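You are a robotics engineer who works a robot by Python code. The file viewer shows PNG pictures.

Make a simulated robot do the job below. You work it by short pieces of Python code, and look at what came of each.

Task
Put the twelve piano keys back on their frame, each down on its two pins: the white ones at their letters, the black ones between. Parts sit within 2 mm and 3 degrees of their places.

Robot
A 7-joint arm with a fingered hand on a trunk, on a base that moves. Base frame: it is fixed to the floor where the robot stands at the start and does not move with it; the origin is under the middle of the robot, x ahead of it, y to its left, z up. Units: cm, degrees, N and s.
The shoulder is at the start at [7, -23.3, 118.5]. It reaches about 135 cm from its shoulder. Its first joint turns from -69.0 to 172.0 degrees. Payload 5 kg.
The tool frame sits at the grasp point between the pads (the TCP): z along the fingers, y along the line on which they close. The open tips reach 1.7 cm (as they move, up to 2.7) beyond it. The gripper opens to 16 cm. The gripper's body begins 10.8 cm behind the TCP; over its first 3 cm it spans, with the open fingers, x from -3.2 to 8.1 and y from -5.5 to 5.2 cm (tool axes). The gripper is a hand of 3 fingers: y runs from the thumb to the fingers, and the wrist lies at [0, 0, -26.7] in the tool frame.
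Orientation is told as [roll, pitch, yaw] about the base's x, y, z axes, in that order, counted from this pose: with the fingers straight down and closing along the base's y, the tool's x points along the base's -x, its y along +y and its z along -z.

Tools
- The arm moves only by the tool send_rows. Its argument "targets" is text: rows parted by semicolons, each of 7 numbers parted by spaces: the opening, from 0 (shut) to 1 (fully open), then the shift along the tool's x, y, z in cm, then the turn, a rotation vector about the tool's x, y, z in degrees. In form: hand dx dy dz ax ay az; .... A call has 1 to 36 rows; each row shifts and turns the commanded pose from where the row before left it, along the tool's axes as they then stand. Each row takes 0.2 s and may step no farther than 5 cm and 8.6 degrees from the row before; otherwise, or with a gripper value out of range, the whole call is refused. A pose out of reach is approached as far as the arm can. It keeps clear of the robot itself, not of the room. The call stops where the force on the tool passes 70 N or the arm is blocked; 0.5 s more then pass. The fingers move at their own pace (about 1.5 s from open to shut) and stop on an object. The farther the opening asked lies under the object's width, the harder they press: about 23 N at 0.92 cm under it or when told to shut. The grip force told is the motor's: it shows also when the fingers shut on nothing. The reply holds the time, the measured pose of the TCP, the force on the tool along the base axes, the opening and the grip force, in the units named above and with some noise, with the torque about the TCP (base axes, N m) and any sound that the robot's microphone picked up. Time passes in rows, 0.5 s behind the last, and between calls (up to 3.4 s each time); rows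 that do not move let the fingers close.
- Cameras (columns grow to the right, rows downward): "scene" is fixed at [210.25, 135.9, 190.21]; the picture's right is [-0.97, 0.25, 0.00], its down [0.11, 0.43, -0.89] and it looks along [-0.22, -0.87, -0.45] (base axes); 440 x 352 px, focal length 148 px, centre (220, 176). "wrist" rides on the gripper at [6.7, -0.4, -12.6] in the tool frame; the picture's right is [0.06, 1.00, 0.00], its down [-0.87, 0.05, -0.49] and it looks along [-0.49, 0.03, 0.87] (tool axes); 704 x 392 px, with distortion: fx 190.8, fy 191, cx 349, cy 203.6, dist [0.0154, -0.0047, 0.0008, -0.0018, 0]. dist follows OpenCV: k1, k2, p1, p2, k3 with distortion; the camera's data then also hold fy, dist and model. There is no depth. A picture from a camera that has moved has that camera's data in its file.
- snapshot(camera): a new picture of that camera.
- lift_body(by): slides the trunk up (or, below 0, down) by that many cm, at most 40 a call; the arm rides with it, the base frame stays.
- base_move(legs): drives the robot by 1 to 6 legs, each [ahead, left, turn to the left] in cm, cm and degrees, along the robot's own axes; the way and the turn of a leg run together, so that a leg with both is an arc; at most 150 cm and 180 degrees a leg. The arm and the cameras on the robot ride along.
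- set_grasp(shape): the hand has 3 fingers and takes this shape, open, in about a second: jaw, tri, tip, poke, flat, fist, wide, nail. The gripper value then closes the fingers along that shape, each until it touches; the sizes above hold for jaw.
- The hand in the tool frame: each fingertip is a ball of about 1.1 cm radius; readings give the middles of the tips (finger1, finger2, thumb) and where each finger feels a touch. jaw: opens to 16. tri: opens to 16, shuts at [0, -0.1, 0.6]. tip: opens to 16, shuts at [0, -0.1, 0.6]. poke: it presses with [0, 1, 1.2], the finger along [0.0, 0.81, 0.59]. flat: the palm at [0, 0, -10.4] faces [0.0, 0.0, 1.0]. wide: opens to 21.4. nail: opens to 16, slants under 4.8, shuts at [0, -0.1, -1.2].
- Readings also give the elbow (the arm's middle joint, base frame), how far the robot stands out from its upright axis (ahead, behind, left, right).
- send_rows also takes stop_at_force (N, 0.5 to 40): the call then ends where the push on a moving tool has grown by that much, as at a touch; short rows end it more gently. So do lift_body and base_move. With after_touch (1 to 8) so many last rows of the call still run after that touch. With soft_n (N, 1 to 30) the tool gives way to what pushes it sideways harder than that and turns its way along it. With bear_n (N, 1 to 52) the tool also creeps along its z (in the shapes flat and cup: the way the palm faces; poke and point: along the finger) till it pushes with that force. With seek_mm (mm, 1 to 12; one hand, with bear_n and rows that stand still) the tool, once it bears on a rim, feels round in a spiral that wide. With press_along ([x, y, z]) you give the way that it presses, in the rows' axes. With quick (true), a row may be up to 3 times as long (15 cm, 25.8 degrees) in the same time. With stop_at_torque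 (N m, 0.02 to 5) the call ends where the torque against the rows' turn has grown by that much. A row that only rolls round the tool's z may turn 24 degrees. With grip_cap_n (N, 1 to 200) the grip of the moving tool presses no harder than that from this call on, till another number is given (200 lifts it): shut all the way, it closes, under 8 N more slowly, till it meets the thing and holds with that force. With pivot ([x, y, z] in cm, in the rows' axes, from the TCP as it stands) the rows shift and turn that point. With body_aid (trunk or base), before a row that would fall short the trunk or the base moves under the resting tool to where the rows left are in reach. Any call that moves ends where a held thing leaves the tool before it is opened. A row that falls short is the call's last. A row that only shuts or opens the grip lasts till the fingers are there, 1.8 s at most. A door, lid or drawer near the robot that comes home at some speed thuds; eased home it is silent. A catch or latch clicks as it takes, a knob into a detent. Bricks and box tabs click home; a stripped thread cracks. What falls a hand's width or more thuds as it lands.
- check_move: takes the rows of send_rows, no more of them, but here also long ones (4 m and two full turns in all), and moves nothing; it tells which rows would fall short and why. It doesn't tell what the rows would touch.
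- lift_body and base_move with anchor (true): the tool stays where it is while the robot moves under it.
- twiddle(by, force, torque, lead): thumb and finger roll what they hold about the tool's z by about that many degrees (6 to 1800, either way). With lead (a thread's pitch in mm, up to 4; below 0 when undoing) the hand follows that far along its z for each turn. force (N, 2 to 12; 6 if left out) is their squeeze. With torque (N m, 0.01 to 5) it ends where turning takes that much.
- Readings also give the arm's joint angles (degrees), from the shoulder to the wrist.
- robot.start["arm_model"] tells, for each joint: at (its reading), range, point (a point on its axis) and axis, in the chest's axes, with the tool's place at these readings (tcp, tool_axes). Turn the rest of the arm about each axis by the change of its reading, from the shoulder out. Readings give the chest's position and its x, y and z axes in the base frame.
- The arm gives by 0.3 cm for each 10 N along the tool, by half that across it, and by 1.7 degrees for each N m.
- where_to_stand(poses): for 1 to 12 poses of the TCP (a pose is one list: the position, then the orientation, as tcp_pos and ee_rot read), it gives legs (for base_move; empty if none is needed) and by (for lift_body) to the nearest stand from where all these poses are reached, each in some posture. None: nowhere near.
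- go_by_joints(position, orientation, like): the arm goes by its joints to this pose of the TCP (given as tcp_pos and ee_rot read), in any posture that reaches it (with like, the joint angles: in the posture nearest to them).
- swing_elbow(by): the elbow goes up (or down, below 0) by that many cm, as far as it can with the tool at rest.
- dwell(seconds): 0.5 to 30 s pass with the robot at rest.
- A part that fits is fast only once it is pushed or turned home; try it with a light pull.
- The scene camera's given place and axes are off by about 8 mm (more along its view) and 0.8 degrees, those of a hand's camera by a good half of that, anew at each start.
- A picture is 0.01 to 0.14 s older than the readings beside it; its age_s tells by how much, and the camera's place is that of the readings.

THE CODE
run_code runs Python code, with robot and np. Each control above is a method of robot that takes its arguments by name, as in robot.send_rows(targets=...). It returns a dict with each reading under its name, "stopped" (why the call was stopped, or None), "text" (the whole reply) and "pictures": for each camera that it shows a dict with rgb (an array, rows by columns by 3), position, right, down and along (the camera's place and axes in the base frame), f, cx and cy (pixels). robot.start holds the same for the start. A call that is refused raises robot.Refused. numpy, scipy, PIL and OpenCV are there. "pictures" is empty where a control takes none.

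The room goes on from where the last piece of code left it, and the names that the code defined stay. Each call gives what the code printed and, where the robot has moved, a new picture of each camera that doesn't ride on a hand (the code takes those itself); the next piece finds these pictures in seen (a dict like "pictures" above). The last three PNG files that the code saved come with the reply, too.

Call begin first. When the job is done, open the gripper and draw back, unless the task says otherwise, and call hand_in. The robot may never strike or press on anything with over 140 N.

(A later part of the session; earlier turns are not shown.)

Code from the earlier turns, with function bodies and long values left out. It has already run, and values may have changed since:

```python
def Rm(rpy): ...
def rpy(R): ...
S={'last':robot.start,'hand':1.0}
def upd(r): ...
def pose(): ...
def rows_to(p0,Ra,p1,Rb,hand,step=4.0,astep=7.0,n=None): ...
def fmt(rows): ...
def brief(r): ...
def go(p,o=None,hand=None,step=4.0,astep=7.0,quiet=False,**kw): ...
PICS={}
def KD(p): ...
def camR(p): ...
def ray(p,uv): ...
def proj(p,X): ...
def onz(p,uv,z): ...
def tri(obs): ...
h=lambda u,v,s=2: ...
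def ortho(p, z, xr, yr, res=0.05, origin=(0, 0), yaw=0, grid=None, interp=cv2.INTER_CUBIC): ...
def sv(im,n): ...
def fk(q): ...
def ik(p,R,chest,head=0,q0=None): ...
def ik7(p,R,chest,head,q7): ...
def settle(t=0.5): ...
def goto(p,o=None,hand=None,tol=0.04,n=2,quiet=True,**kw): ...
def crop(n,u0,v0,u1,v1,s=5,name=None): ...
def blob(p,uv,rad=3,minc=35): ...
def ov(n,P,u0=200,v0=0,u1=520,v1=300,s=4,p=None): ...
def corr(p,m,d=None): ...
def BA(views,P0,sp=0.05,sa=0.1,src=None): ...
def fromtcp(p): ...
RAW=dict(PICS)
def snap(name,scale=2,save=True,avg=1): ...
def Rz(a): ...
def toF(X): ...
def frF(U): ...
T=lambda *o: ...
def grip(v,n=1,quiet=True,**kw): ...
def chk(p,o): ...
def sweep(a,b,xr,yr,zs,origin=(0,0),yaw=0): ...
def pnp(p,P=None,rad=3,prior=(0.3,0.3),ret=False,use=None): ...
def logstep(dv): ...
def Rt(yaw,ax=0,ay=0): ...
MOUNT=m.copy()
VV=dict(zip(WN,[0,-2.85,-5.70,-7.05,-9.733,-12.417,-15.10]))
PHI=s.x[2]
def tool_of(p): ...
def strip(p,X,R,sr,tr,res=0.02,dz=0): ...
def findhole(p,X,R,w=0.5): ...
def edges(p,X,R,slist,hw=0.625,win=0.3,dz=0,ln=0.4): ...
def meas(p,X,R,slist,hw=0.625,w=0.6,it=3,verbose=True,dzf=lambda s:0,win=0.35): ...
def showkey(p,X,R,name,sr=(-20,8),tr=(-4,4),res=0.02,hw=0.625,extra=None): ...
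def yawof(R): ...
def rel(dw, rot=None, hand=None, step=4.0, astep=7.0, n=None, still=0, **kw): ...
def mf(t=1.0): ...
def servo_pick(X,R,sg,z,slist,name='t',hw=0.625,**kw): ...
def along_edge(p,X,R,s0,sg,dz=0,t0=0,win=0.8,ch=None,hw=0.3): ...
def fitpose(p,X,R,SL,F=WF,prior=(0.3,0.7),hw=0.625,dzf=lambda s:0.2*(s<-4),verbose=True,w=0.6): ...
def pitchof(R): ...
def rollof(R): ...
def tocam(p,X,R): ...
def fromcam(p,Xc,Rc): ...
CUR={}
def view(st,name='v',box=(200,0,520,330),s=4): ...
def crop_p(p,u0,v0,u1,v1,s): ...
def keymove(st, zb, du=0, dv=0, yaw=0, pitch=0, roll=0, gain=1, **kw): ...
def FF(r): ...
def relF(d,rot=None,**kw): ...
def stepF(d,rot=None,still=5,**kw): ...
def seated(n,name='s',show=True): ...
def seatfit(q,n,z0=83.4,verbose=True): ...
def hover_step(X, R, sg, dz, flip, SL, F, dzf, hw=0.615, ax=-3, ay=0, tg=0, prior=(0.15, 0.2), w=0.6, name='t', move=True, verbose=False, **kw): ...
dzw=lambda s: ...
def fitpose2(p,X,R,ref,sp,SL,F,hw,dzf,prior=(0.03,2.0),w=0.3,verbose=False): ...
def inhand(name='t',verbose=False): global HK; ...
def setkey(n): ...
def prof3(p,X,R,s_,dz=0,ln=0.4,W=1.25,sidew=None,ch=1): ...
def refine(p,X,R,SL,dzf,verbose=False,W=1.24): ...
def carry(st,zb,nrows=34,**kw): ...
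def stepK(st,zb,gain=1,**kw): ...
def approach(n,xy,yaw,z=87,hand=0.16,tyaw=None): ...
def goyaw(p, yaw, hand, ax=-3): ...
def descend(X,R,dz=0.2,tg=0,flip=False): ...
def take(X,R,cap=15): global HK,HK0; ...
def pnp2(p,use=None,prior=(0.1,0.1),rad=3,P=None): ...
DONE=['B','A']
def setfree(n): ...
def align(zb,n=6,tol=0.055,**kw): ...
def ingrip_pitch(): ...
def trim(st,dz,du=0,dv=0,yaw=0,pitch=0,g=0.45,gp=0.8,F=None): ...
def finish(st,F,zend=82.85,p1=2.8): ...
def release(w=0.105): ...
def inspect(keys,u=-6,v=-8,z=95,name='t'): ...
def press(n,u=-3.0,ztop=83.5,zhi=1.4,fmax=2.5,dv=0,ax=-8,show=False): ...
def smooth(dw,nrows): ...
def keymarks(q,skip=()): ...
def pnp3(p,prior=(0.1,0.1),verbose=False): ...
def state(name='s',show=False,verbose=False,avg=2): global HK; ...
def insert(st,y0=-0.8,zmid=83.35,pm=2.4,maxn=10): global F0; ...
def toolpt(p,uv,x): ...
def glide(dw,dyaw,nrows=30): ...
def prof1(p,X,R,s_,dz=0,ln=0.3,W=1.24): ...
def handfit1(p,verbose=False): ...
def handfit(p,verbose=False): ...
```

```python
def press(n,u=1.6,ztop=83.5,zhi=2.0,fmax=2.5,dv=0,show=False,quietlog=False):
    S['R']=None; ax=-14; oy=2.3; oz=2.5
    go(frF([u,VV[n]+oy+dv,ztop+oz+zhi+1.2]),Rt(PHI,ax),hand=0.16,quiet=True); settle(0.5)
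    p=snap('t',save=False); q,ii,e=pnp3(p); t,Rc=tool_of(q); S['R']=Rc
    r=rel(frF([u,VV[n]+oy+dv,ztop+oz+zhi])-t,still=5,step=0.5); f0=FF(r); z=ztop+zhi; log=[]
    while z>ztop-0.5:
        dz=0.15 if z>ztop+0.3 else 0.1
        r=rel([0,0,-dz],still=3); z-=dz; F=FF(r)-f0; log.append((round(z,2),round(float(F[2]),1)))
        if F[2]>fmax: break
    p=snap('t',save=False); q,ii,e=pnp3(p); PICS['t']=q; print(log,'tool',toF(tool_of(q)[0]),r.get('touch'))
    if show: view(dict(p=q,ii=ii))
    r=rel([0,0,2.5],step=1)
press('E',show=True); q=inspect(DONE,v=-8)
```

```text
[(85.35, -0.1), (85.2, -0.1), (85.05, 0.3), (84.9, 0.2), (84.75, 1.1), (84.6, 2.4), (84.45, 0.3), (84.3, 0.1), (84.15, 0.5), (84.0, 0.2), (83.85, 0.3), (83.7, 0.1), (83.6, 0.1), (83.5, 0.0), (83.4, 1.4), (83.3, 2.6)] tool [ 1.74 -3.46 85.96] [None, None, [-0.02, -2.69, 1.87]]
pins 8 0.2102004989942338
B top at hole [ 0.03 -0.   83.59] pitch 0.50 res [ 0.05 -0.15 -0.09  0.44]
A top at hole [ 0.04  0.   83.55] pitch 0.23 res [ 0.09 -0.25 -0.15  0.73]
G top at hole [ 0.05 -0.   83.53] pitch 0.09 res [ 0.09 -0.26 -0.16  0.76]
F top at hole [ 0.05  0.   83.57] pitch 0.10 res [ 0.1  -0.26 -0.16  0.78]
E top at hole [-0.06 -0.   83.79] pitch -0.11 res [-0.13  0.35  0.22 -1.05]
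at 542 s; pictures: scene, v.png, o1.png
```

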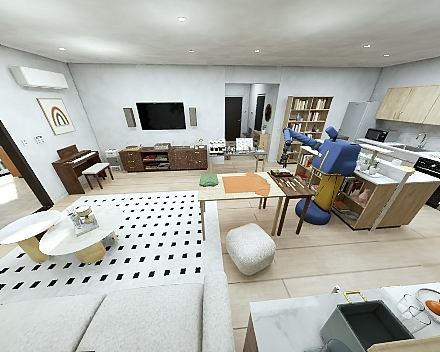

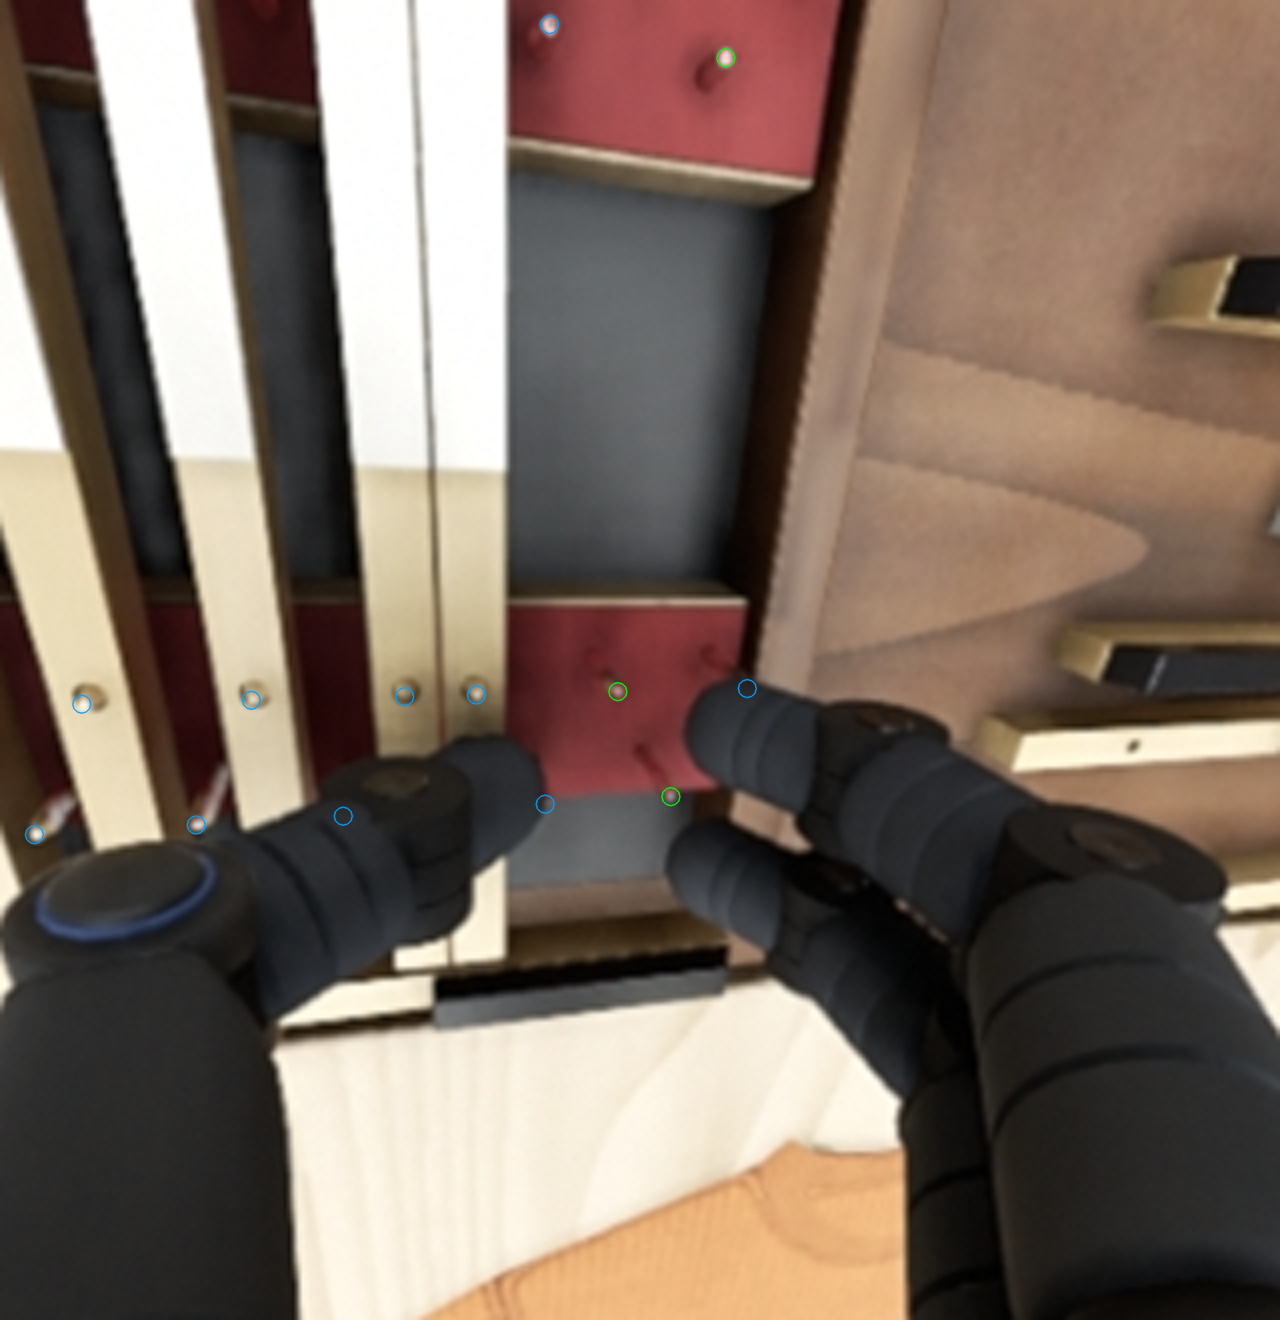

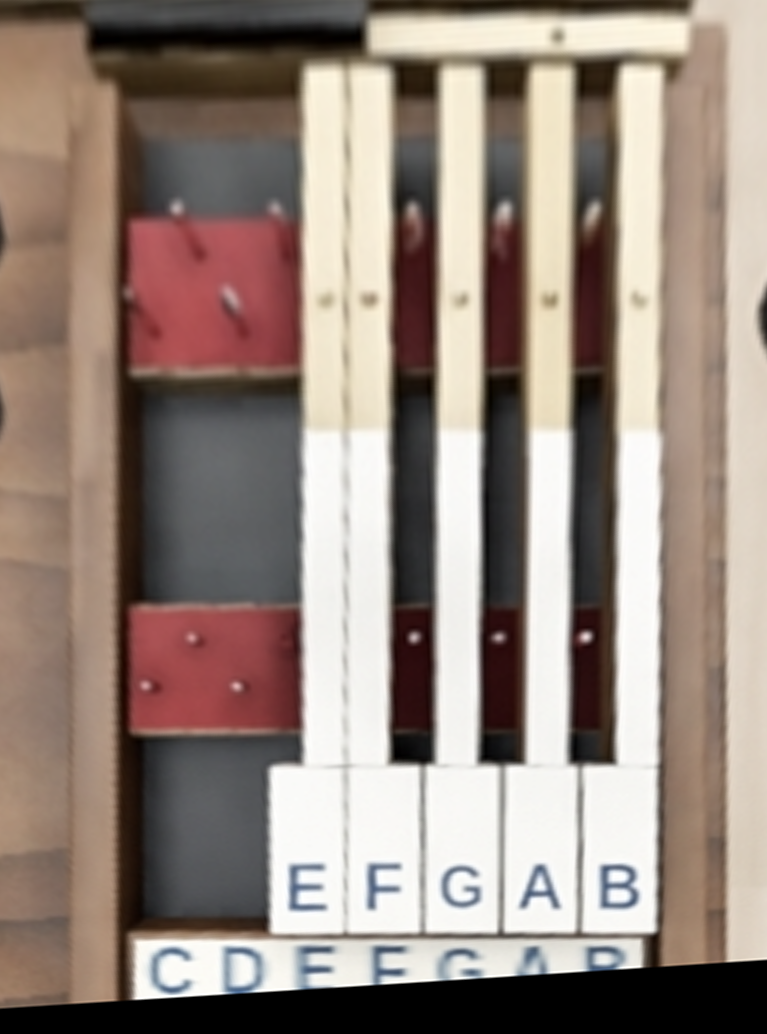

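```python
X,R=approach('D',(68.0,-10.3),76); setfree('D')
X,R=descend(X,R,dz=0.2,tg=-0.08); snap('g0');
```

```text
[ 67.65 -10.31  80.05] 76.50007668579343
key [ 67.65 -10.29  79.98] yaw 76.49 pitch 0.03 move(key axes) [ 0.05  0.08 -3.75] turn [-0.07  0.2   0.2 ]
key [ 67.81 -10.24  79.98] yaw 76.41 pitch -0.03 move(key axes) [ 0.21  0.03 -1.07] turn [-0.06  0.24  0.09]
key [ 67.89 -10.32  79.92] yaw 76.46 pitch -0.03 move(key axes) [-0.02  0.06 -2.27] turn [0.39 0.07 0.11]
key [ 67.73 -10.16  80.07] yaw 76.45 pitch 0.01 move(key axes) [-0.13 -0.02  0.12] turn [-0.18 -0.27 -0.23]
key [ 67.74 -10.2   79.98] yaw 76.43 pitch -0.04 move(key axes) [ 0.05 -0.03  0.03] turn [-0.25 -0.28 -0.26]
t 552.4 pos [69.03, -5.22, 80.2] rot [3.2, -0.1, 76.6] F [-0.2, -0.6, 0.0] M [-0.03, 0.01, 0.0] w 2.6 g 0.1 stop None
None
at 552 s; pictures: scene, k.png, g0.png
```

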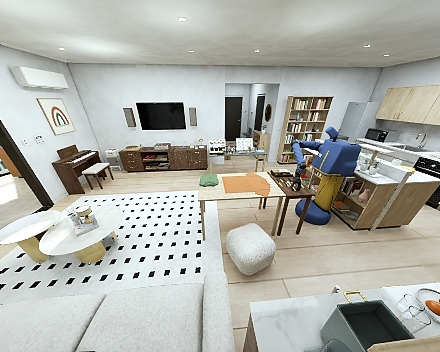

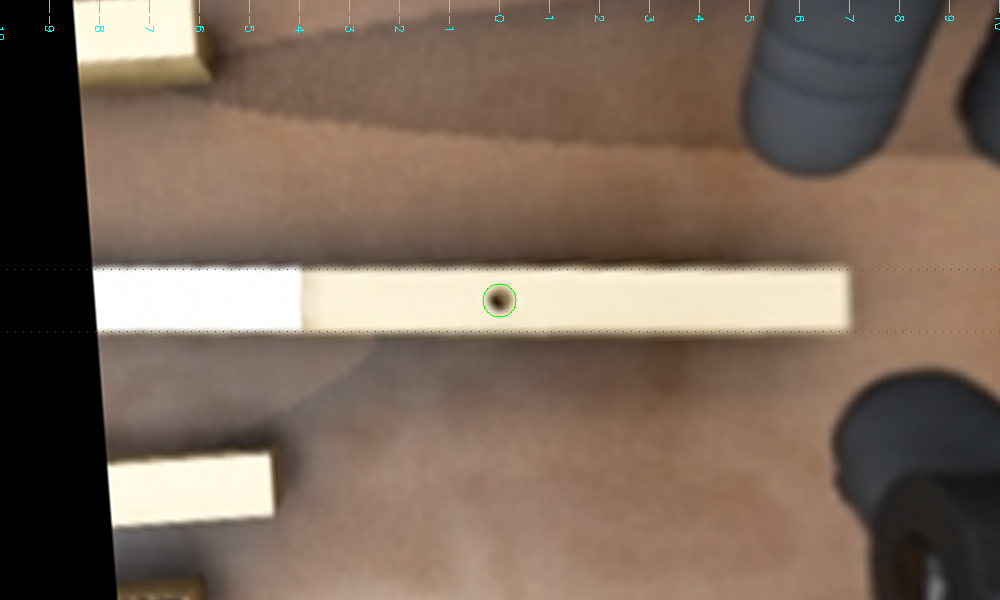

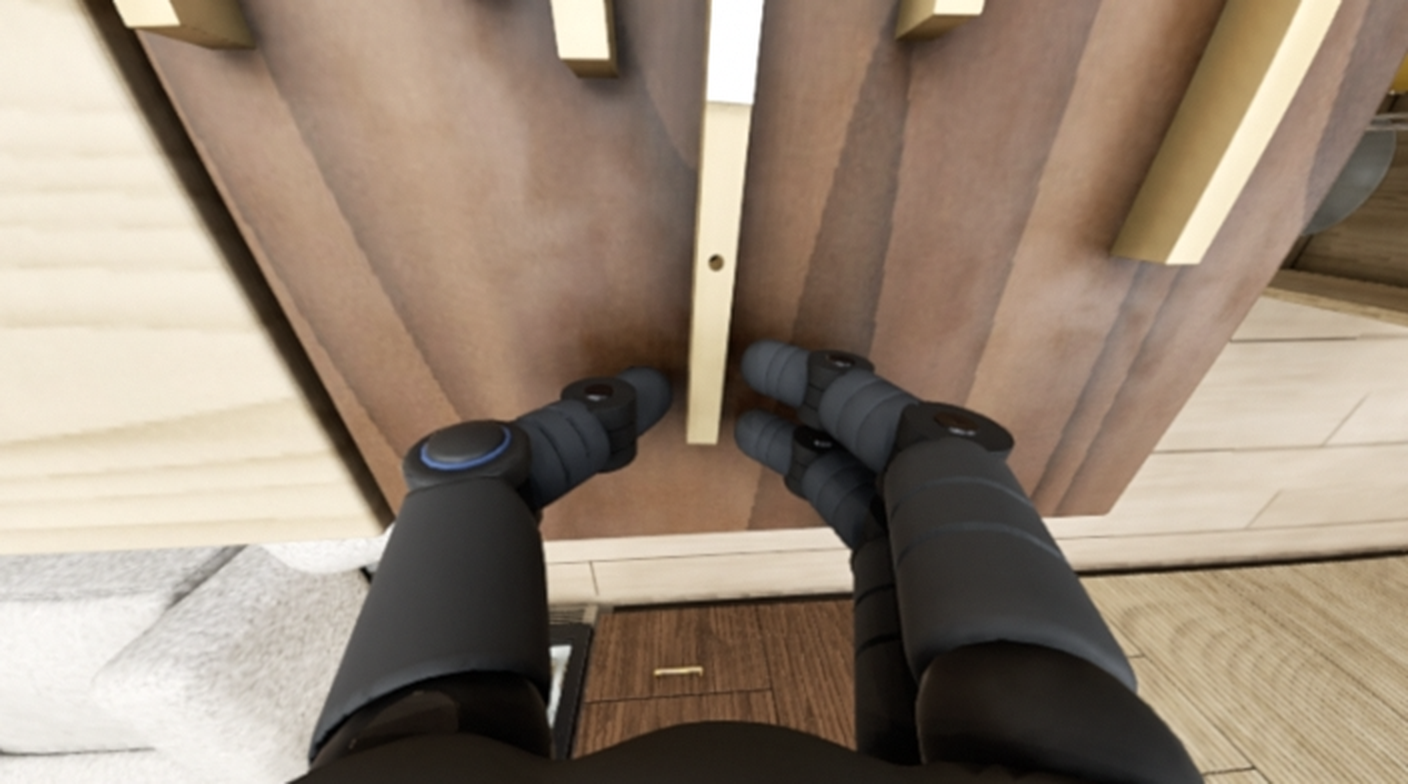

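```python
st=take(X,R,cap=20)
r=smooth([0,0,7.5],12); st=inhand()
assert abs(pitchof(st['R']))<3
carry(st,86.8); settle(0.5); st=state()
r=keymove(st,85.2,yaw=-0.8,pitch=1,step=0.3)
st=align(84.5,yaw=-0.8,pitch=1)
st,F,ok=insert(st,pm=2.6)
if ok: st,ok=finish(st,F,zend=82.75,p1=3.0)
view(st); print(ok)
```

```text
t 554.5 hole in tool [5.2  0.14 0.11] yaw 179.54 pitch -0.60 w 0.7 [[1.53, 0.64, 0.57], [-1.48, 0.63, 0.56], [0.03, -0.68, 0.5]]
refine [ 0.02  0.02  0.01  0.   -0.   -0.   -0.02 -0.02] a 0.011 dyaw 0.32 droll -0.77 [0.35 0.36 0.34 0.4  0.43 0.36 0.21 0.33]
t 556.2 hole in tool [5.2  0.14 0.22] yaw 179.52 pitch 0.68 w 0.73 [[1.53, 0.55, 0.63], [-1.48, 0.61, 0.61], [0.06, -0.67, 0.49]]
t 556.2 pos [69.09, -5.21, 81.61] rot [3.3, -0.1, 76.7] F [1.0, 0.7, 0.0] M [0.05, 0.03, 0.0] w 0.73 g 20.1 stop None
t 559.1 hole in tool [5.2  0.13 0.2 ] yaw 179.49 pitch 0.45 w 0.73 [[1.55, 0.59, 0.57], [-1.51, 0.59, 0.61], [-0.03, -0.73, 0.43]]
t 567.2 pos [68.15, -53.13, 89.16] rot [4.1, 0.0, -9.3] F [-0.3, -0.4, -0.9] M [-0.02, -0.07, 0.01] w 0.73 g 19.7 stop None
hole [-0.21 -0.18 86.82] front [-0.11 86.7 ] y -0.31 p 0.59 r -0.25 | marks 3 16 0.9 | grip [ 0.06 -0.07] [-0.79 -0.18]
hole [-0.01  0.03 85.26] front [ 0.22 85.04] y -0.91 p 1.08 r -0.14 | marks 4 16 0.9 | grip [ 0.06 -0.07] [-0.78 -0.19]
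hole [ 0.04 -0.02 84.56] front [ 0.12 84.34] y -0.69 p 1.07 r -0.30 | marks 2 16 0.6 | grip [ 0.06 -0.06] [-0.69 -0.16]
F [-0.02  0.03 -0.02]   hole [ 0.04 -0.15 84.45] front [-0.06 84.27] y -0.44 p 0.88 r -0.22 | marks 5 16 0.7 | grip [ 0.02 -0.05] [-0.51  0.19]
F [ 0.12 -0.08  0.19]   hole [-0.03  0.04 84.17] front [ 0.13 84.02] y -0.45 p 0.77 r -0.19 | marks 4 16 0.9 | grip [ 0.02 -0.04] [-0.44  0.22]
F [-0.12 -0.32  0.2 ]   hole [ 0.    0.01 84.03] front [ 0.11 83.83] y -0.50 p 1.00 r 0.37 | marks 3 16 0.8 | grip [ 0.02 -0.05] [-0.57  0.21]
F [ 0.17 -0.08  0.12]   hole [ 0.01  0.03 83.88] front [ 0.12 83.71] y -0.45 p 0.85 r 0.34 | marks 4 16 0.8 | grip [ 0.02 -0.04] [-0.47  0.24]
F [ 0.02 -0.06  0.39]   hole [-0.1  -0.03 83.75] front [ 0.16 83.58] y -0.91 p 0.83 r -0.04 | marks 5 16 0.7 | grip [ 0.02 -0.03] [-0.37  0.23]
F [ 0.12 -0.35  0.2 ]   hole [-0.   -0.06 83.51] front [ 0.13 83.13] y -0.94 p 1.88 r -0.02 | marks 5 16 0.8 | grip [ 0.02 -0.03] [-0.37  0.24]
F [-0.29 -0.21 -0.19]   hole [ 0.02 -0.02 83.39] front [ 0.16 82.99] y -0.90 p 1.98 r 0.05 | marks 4 16 0.8 | grip [ 0.02 -0.04] [-0.47  0.26]
F [ 0.15 -0.34 -0.16]   hole [-0.04  0.04 83.16] front [ 0.08 82.61] y -0.17 p 2.72 r 0.08 | marks 3 16 0.7 | grip [-0.   -0.07] [-0.74  0.4 ]
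F [ 0.03 -0.31  0.4 ]   hole [-0.03 -0.03 83.22] front [-0.04 82.62] y 0.05 p 2.97 r 0.29 | marks 2 15 0.8 | grip [ 0.02 -0.06] [-0.64  0.27]
F [-0.11  0.1   0.39]   hole [-0.02 -0.04 83.12] front [-0.06 82.58] y 0.11 p 2.73 r 0.06 | marks 4 15 0.8 | grip [ 0.   -0.04] [-0.45  0.32]
F [ 0.49 -0.28  0.45]   hole [-0.03  0.05 82.95] front [-0.03 82.47] y 0.39 p 2.40 r 0.08 | marks 4 15 0.7 | grip [-0.02 -0.01] [-0.08  0.62]
F [-0.65 -0.52  0.25]   hole [-0.    0.02 82.77] front [ 0.02 82.13] y 0.01 p 3.21 r 0.43 | marks 3 15 0.8 | grip [-0.03 -0.04] [-0.38  0.67]
True
at 590 s; pictures: scene, v.png
```

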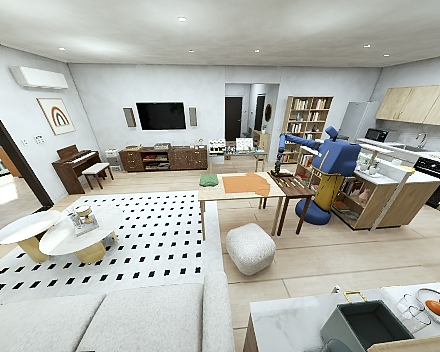

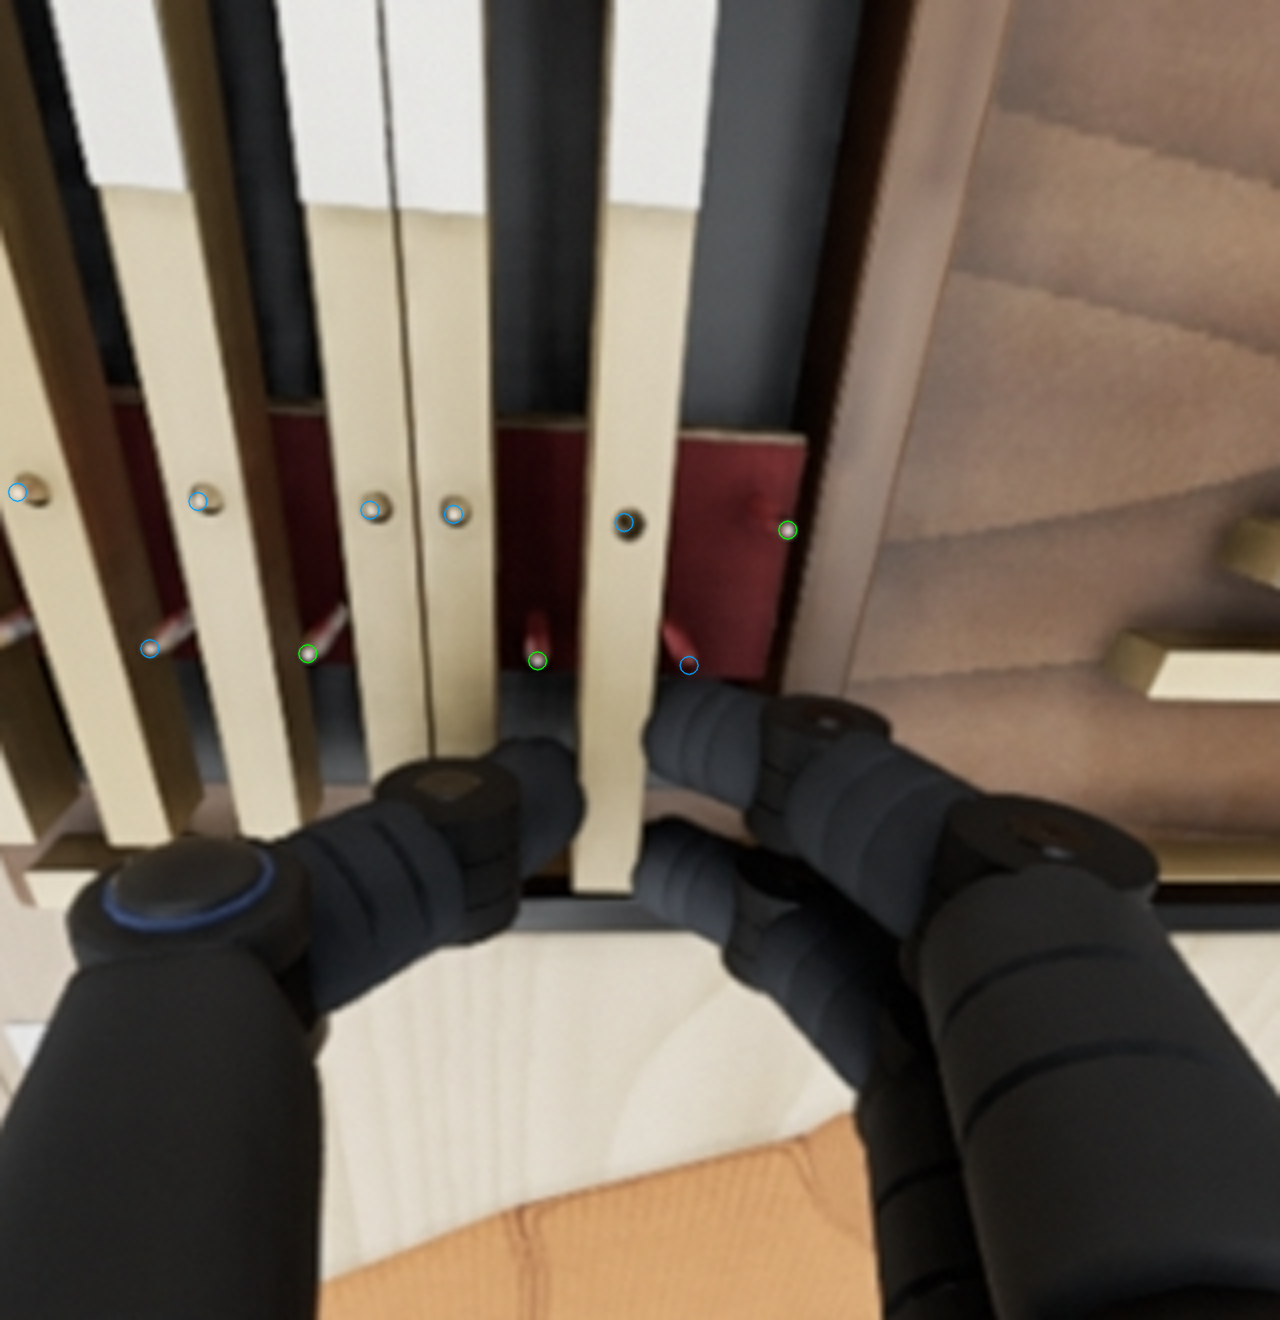

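```python
release(); press('D',fmax=3.0); q=inspect(DONE,v=-7)
```

```text
t 591.8 pos [68.3, -53.03, 85.37] rot [4.3, -3.0, -9.9] F [0.3, 0.5, 1.2] M [0.02, 0.02, -0.02] w 1.57 g 0.0 stop None
['touch: [-, -, [0.69, -2.5, 1.49]]']
[(85.35, 0.2), (85.2, -0.2), (85.05, -0.1), (84.9, -0.1), (84.75, -0.2), (84.6, 0.2), (84.45, -0.2), (84.3, -0.2), (84.15, -0.5), (84.0, -0.1), (83.85, -0.3), (83.7, 1.6), (83.6, 2.9), (83.5, 7.3)] tool [ 1.65 -0.29 86.  ] [None, None, [-0.01, -2.7, 1.74]]
pins 4 0.15622044334309138
B top at hole [ 0.04  0.   83.65] pitch -0.10 res [ 0.08 -0.22 -0.14  0.66]
A top at hole [ 0.06  0.   83.61] pitch -0.30 res [ 0.12 -0.33 -0.23  1.03]
G top at hole [ 0.04  0.   83.62] pitch -0.14 res [ 0.09 -0.23 -0.15  0.71]
F top at hole [ 0.05 -0.   83.64] pitch -0.13 res [ 0.11 -0.3  -0.2   0.91]
E top at hole [-0.01 -0.   83.77] pitch -0.17 res [-0.01  0.04  0.02 -0.11]
D top at hole [ 0.01 -0.   83.72] pitch -0.11 res [ 0.02 -0.06 -0.04  0.2 ]
at 613 s; pictures: scene, o1.png
```

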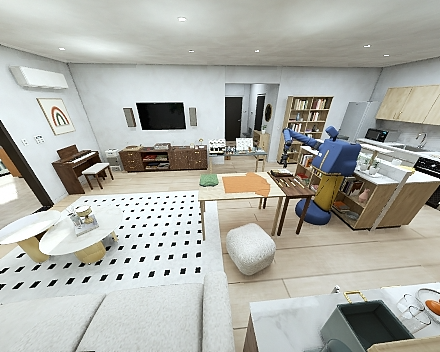

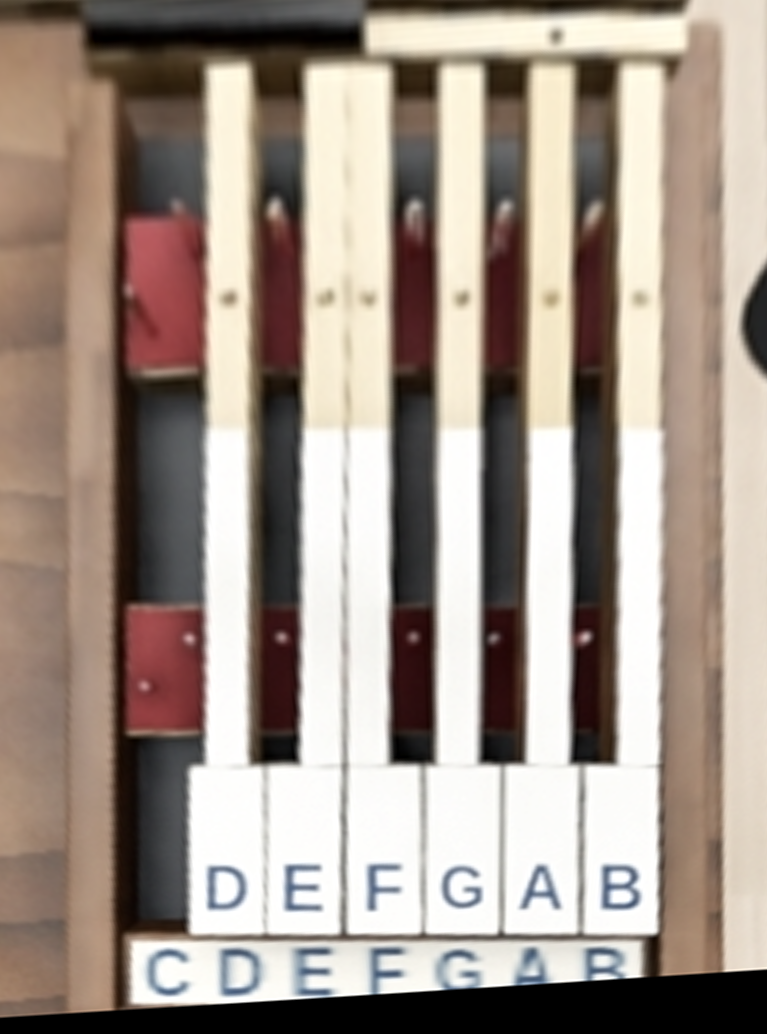

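```python
X,R=approach('C',(51.1,-14.3),80.7); setfree('C')
X,R=descend(X,R,dz=0.2,tg=-0.08); snap('g0');
```

```text
[ 50.96 -14.3   80.05] 80.50238976489955
key [ 50.96 -14.29  79.98] yaw 80.50 pitch 0.02 move(key axes) [-0.05  0.16 -3.75] turn [-0.13 -0.09 -0.29]
key [ 51.01 -14.41  80.05] yaw 80.54 pitch 0.01 move(key axes) [-0.09  0.04 -1.04] turn [0.09 0.2  0.13]
key [ 51.   -14.27  79.96] yaw 80.39 pitch -0.03 move(key axes) [ 0.02 -0.   -2.22] turn [-0.12 -0.16 -0.27]
key [ 51.08 -14.35  80.01] yaw 80.49 pitch -0.03 move(key axes) [ 0.12  0.19 -0.07] turn [0.03 0.23 0.31]
key [ 51.05 -14.26  79.94] yaw 80.41 pitch -0.01 move(key axes) [-0.02 -0.08  0.09] turn [-0.12 -0.27 -0.24]
t 622.6 pos [51.81, -9.14, 80.06] rot [3.2, -0.1, 80.7] F [-1.2, -0.1, -0.1] M [-0.02, -0.01, 0.02] w 2.61 g 0.0 stop None
None
at 623 s; pictures: scene, k.png, g0.png
```

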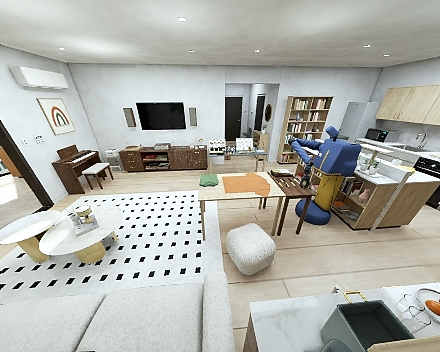

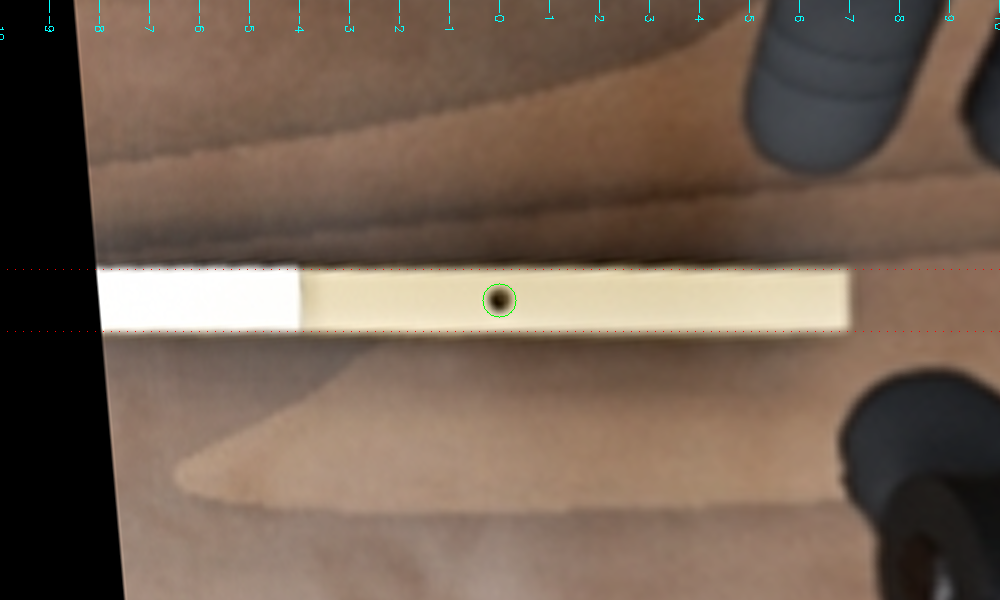

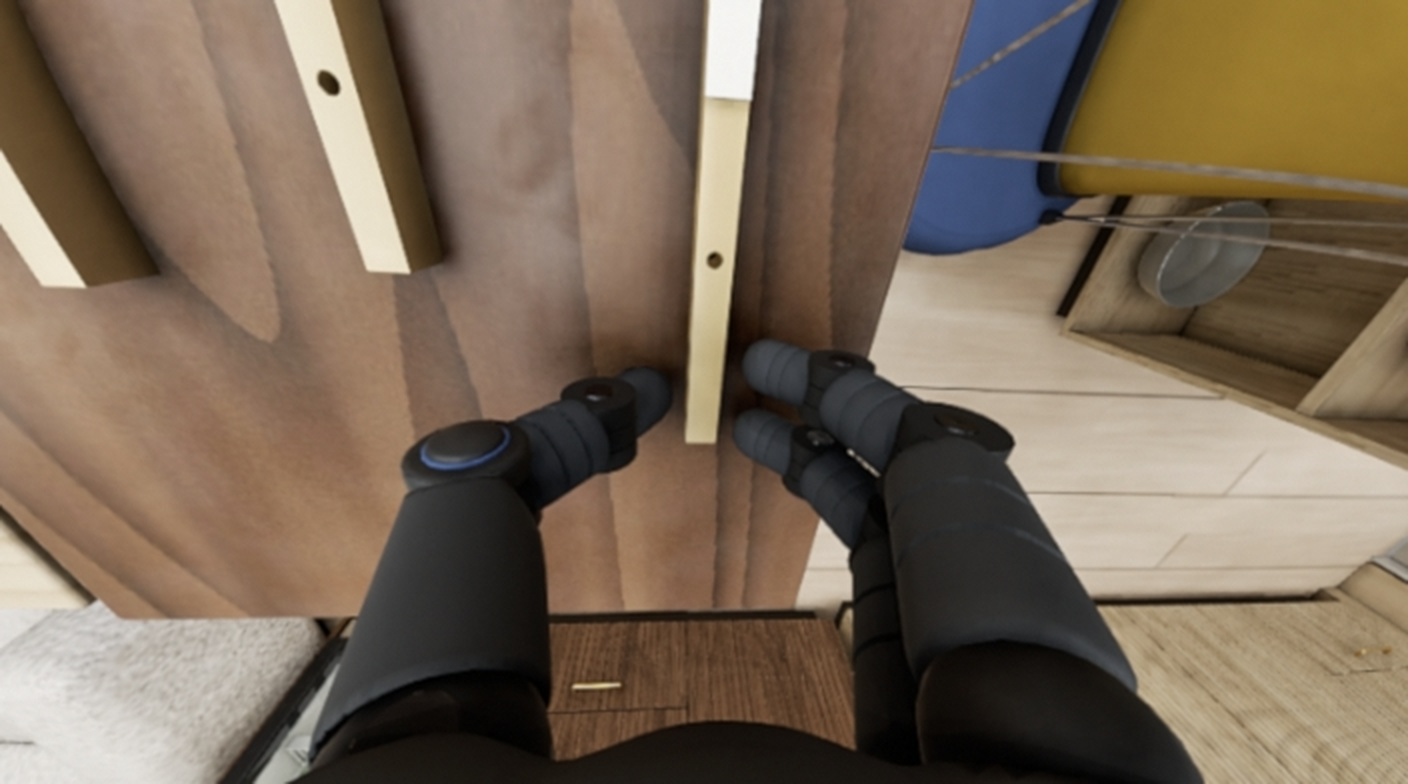

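```python
st=take(X,R,cap=20)
r=smooth([0,0,7.5],12); st=inhand()
assert abs(pitchof(st['R']))<3
carry(st,86.8); settle(0.5); st=state()
r=keymove(st,85.2,yaw=-0.7,pitch=1,step=0.3)
st=align(84.5,yaw=-0.7,pitch=1); view(st); pnp3(corr(RAW['s'],MOUNT),verbose=True);
```

```text
t 624.7 hole in tool [5.27 0.14 0.07] yaw 180.34 pitch -0.46 w 0.88 [[1.45, 0.6, 0.51], [-1.52, 0.66, 0.42], [0.01, -0.58, 0.45]]
refine [-0.01 -0.   -0.   -0.01 -0.01 -0.01 -0.01 -0.  ] a -0.007 dyaw -0.03 droll -0.23 [0.93 0.69 0.78 0.74 0.84 0.82 0.32 0.27]
t 626.4 hole in tool [5.27 0.15 0.18] yaw 180.08 pitch 0.33 w 0.88 [[1.51, 0.56, 0.53], [-1.46, 0.71, 0.56], [-0.04, -0.58, 0.5]]
t 626.4 pos [51.94, -9.05, 81.59] rot [3.0, 0.3, 80.7] F [0.3, -0.2, -1.4] M [0.03, 0.04, -0.01] w 0.88 g 19.9 stop None
t 629.3 hole in tool [5.27 0.15 0.19] yaw 180.09 pitch 0.40 w 0.88 [[1.52, 0.59, 0.47], [-1.55, 0.69, 0.5], [0.01, -0.57, 0.5]]
t 636.6 pos [68.8, -50.58, 88.8] rot [3.9, 1.1, -9.6] F [0.2, -0.7, -0.2] M [0.03, -0.04, 0.05] w 0.88 g 20.3 stop None
hole [-0.07 -0.33 86.6 ] front [-0.28 86.59] y -0.26 p 0.05 r 0.58 | marks 3 16 0.7 | grip [ 0.14 -0.12] [-1.26  0.16]
hole [ 0.08  0.02 85.05] front [ 0.19 84.82] y -0.81 p 1.14 r -0.04 | marks 3 16 0.7 | grip [ 0.14 -0.12] [-1.32  0.16]
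hole [-0.01  0.06 84.52] front [ 0.22 84.22] y -0.80 p 1.49 r 0.04 | marks 3 16 0.6 | grip [ 0.15 -0.15] [-1.57  0.17]
hole [-0.01 -0.02 84.46] front [ 0.12 84.23] y -0.69 p 1.17 r -0.06 | marks 2 16 0.5 | grip [ 0.14 -0.12] [-1.33  0.17]
d [-0.07 -0.1  -0.01 -0.    0.02 -0.02] pins ['bCs', 'bDs'] [ 0.    0.33 -0.69  0.21] [('G', 1, -0.0), ('G', 1, -0.03), ('G', 1, -0.06), ('G', 0, 0.03), ('F', 1, 0.02), ('F', 1, 0.01), ('F', 1, -0.02), ('F', 0, 0.03), ('E', 1, 0.01), ('E', 1, -0.01), ('E', 1, -0.02), ('E', 0, 0.01), ('D', 1, 0.01), ('D', 1, 0.01), ('D', 1, 0.01), ('D', 0, -0.0)]
at 641 s; pictures: scene, v.png
```

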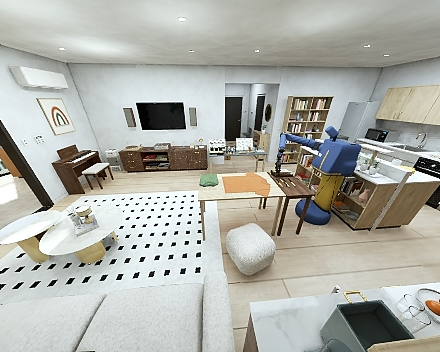

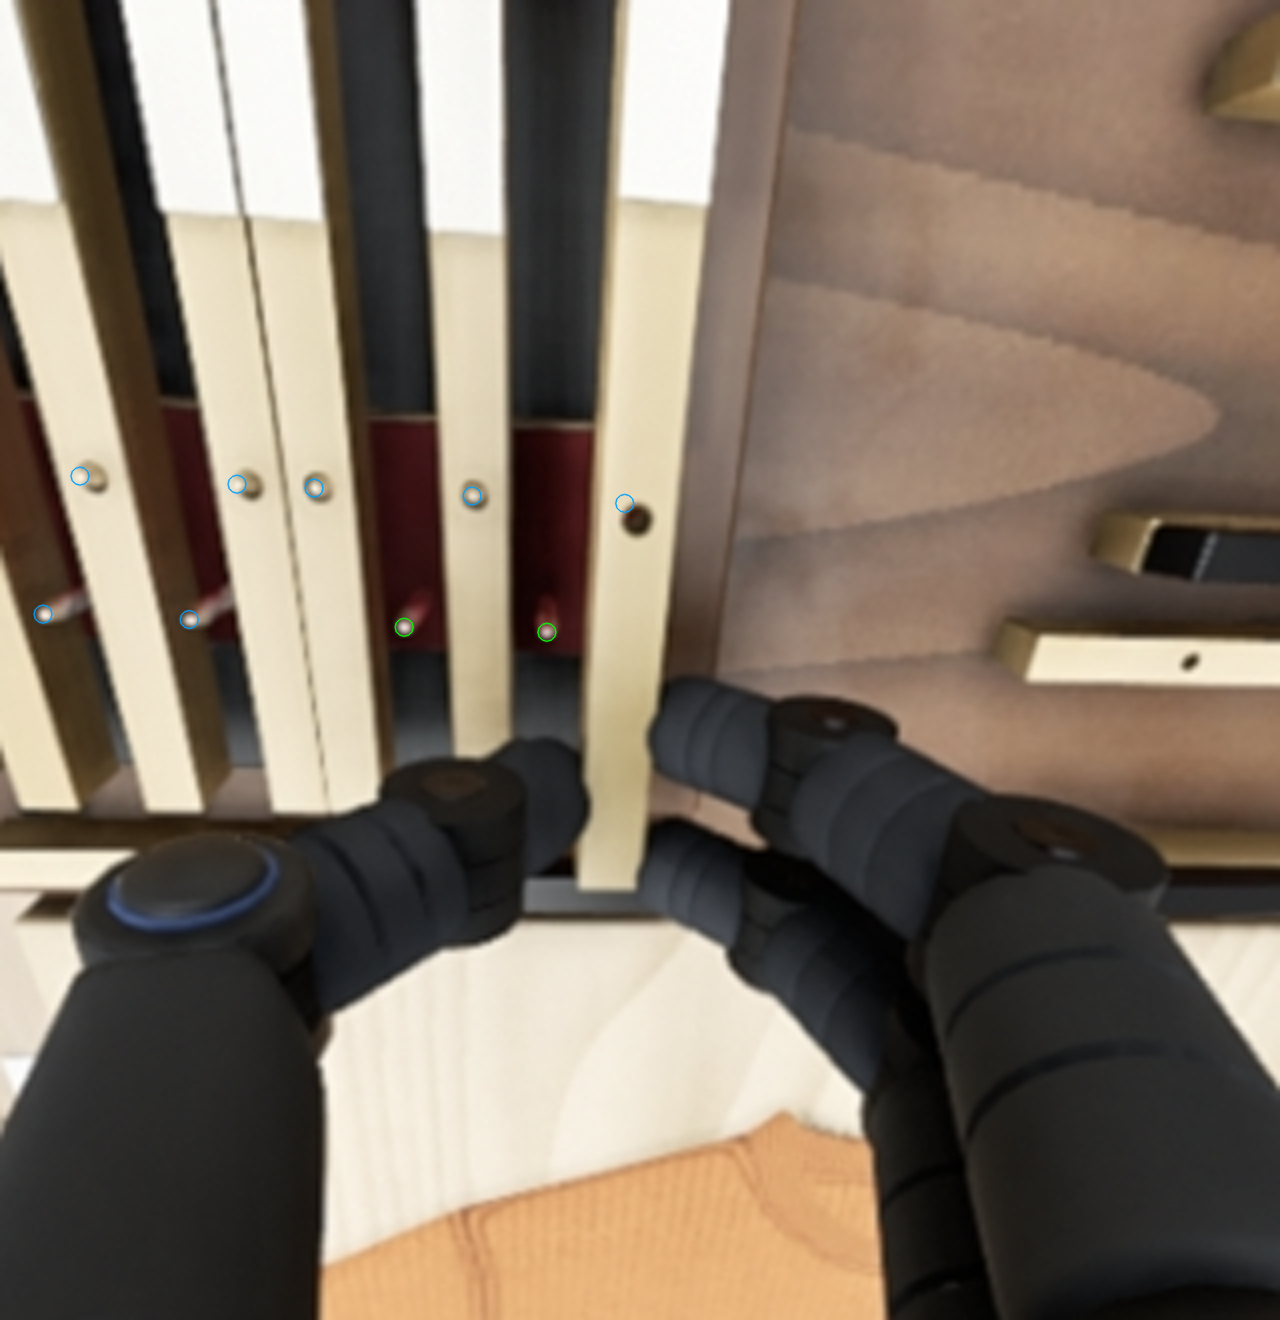

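```python
st,F,ok=insert(st,y0=-0.7,pm=2.6)
if ok: st,ok=finish(st,F,zend=82.75,p1=3.0)
view(st); print(ok)
if ok and st['f'][2]<82.28:
    release(); press('C',fmax=2.5); q=inspect(DONE,v=-7)
```

```text
F [0.07 0.45 0.16]   hole [-0.03 -0.1  84.32] front [ 0.05 84.19] y -0.74 p 0.65 r -0.49 | marks 3 16 0.6 | grip [ 0.14 -0.12] [-1.28  0.16]
F [-0.13  0.49  0.09]   hole [ 0.01  0.05 84.26] front [ 0.21 84.12] y -0.79 p 0.71 r -0.49 | marks 4 16 0.7 | grip [ 0.14 -0.13] [-1.4   0.17]
F [-0.15 -0.21  0.22]   hole [ 0.02  0.08 84.04] front [ 0.12 83.79] y -0.22 p 1.22 r 0.54 | marks 3 16 0.7 | grip [ 0.12 -0.14] [-1.53  0.33]
F [-0.07  0.36 -0.07]   hole [-0.05  0.06 83.87] front [ 0.13 83.59] y -0.31 p 1.42 r 0.61 | marks 3 16 0.6 | grip [ 0.12 -0.16] [-1.67  0.33]
F [-0.05  0.15  0.03]   hole [-0.05  0.05 83.6 ] front [ 0.19 83.34] y -0.74 p 1.31 r -0.01 | marks 3 16 0.7 | grip [ 0.12 -0.14] [-1.45  0.34]
F [0.1  0.21 0.05]   hole [ 0.   -0.02 83.46] front [ 0.12 83.11] y -0.71 p 1.73 r 0.04 | marks 3 16 0.7 | grip [ 0.12 -0.13] [-1.41  0.38]
F [ 0.14  0.35 -0.08]   hole [-0.03  0.03 83.28] front [ 0.18 82.8 ] y -0.79 p 2.40 r 0.05 | marks 3 16 0.7 | grip [ 0.12 -0.15] [-1.58  0.35]
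F [-0.05  0.55  0.26]   hole [ 0.01 -0.04 83.34] front [-0.   82.92] y -0.17 p 2.12 r 0.21 | marks 2 16 0.7 | grip [ 0.12 -0.09] [-0.92  0.43]
F [1.8  0.27 0.53]   hole [-0.03  0.02 83.2 ] front [ 0.05 82.84] y -0.17 p 1.83 r 0.31 | marks 2 16 0.6 | grip [ 0.12 -0.06] [-0.62  0.47]
F [-0.01 -0.04 -0.03]   hole [ 0.    0.04 82.89] front [ 0.04 82.29] y 0.03 p 2.99 r 0.30 | marks 2 15 0.7 | grip [ 0.11 -0.12] [-1.25  0.54]
F [ 0.09  0.2  -0.02]   hole [ 0.01 -0.03 82.85] front [ 0.02 82.23] y -0.23 p 3.07 r 0.27 | marks 3 15 0.7 | grip [ 0.11 -0.12] [-1.3   0.37]
F [-0.42  0.02  0.05]   hole [ 0.02 -0.03 82.68] front [ 0.   82.06] y -0.19 p 3.10 r -0.17 | marks 1 15 0.6 | grip [ 0.12 -0.12] [-1.28  0.37]
True
t 662.7 pos [68.87, -50.18, 85.2] rot [2.6, -2.3, -9.7] F [-0.2, 0.8, 0.6] M [-0.02, 0.03, -0.01] w 1.53 g 0.0 stop None
['touch: [-, -, [0.57, -2.37, 1.43]]']
[(85.35, -0.1), (85.2, -0.2), (85.05, -0.1), (84.9, 0.2), (84.75, 0.0), (84.6, 0.1), (84.45, 0.3), (84.3, 0.2), (84.15, -0.3), (84.0, -0.1), (83.85, 0.1), (83.7, 0.1), (83.6, 0.3), (83.5, 0.2), (83.4, 0.9), (83.3, 2.7)] tool [ 1.64  2.47 86.  ] [None, None, [-0.41, -2.69, 1.92]]
pins 3 0.27778179710720774
B top at hole [ 0.03 -0.   83.61] pitch -0.09 res [ 0.07 -0.18 -0.12  0.54]
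A top at hole [ 0.05  0.   83.6 ] pitch -0.14 res [ 0.09 -0.25 -0.17  0.78]
G top at hole [ 0.05  0.   83.61] pitch -0.08 res [ 0.1  -0.26 -0.17  0.79]
F top at hole [ 0.04 -0.   83.63] pitch -0.00 res [ 0.09 -0.23 -0.15  0.72]
E top at hole [-0.02  0.   83.83] pitch -0.23 res [-0.04  0.12  0.08 -0.37]
D top at hole [ 0.    0.   83.77] pitch 0.05 res [ 0.01 -0.02 -0.01  0.06]
C top at hole [ 0.03 -0.   83.73] pitch 0.27 res [ 0.07 -0.19 -0.12  0.58]
at 685 s; pictures: scene, v.png, o1.png
```

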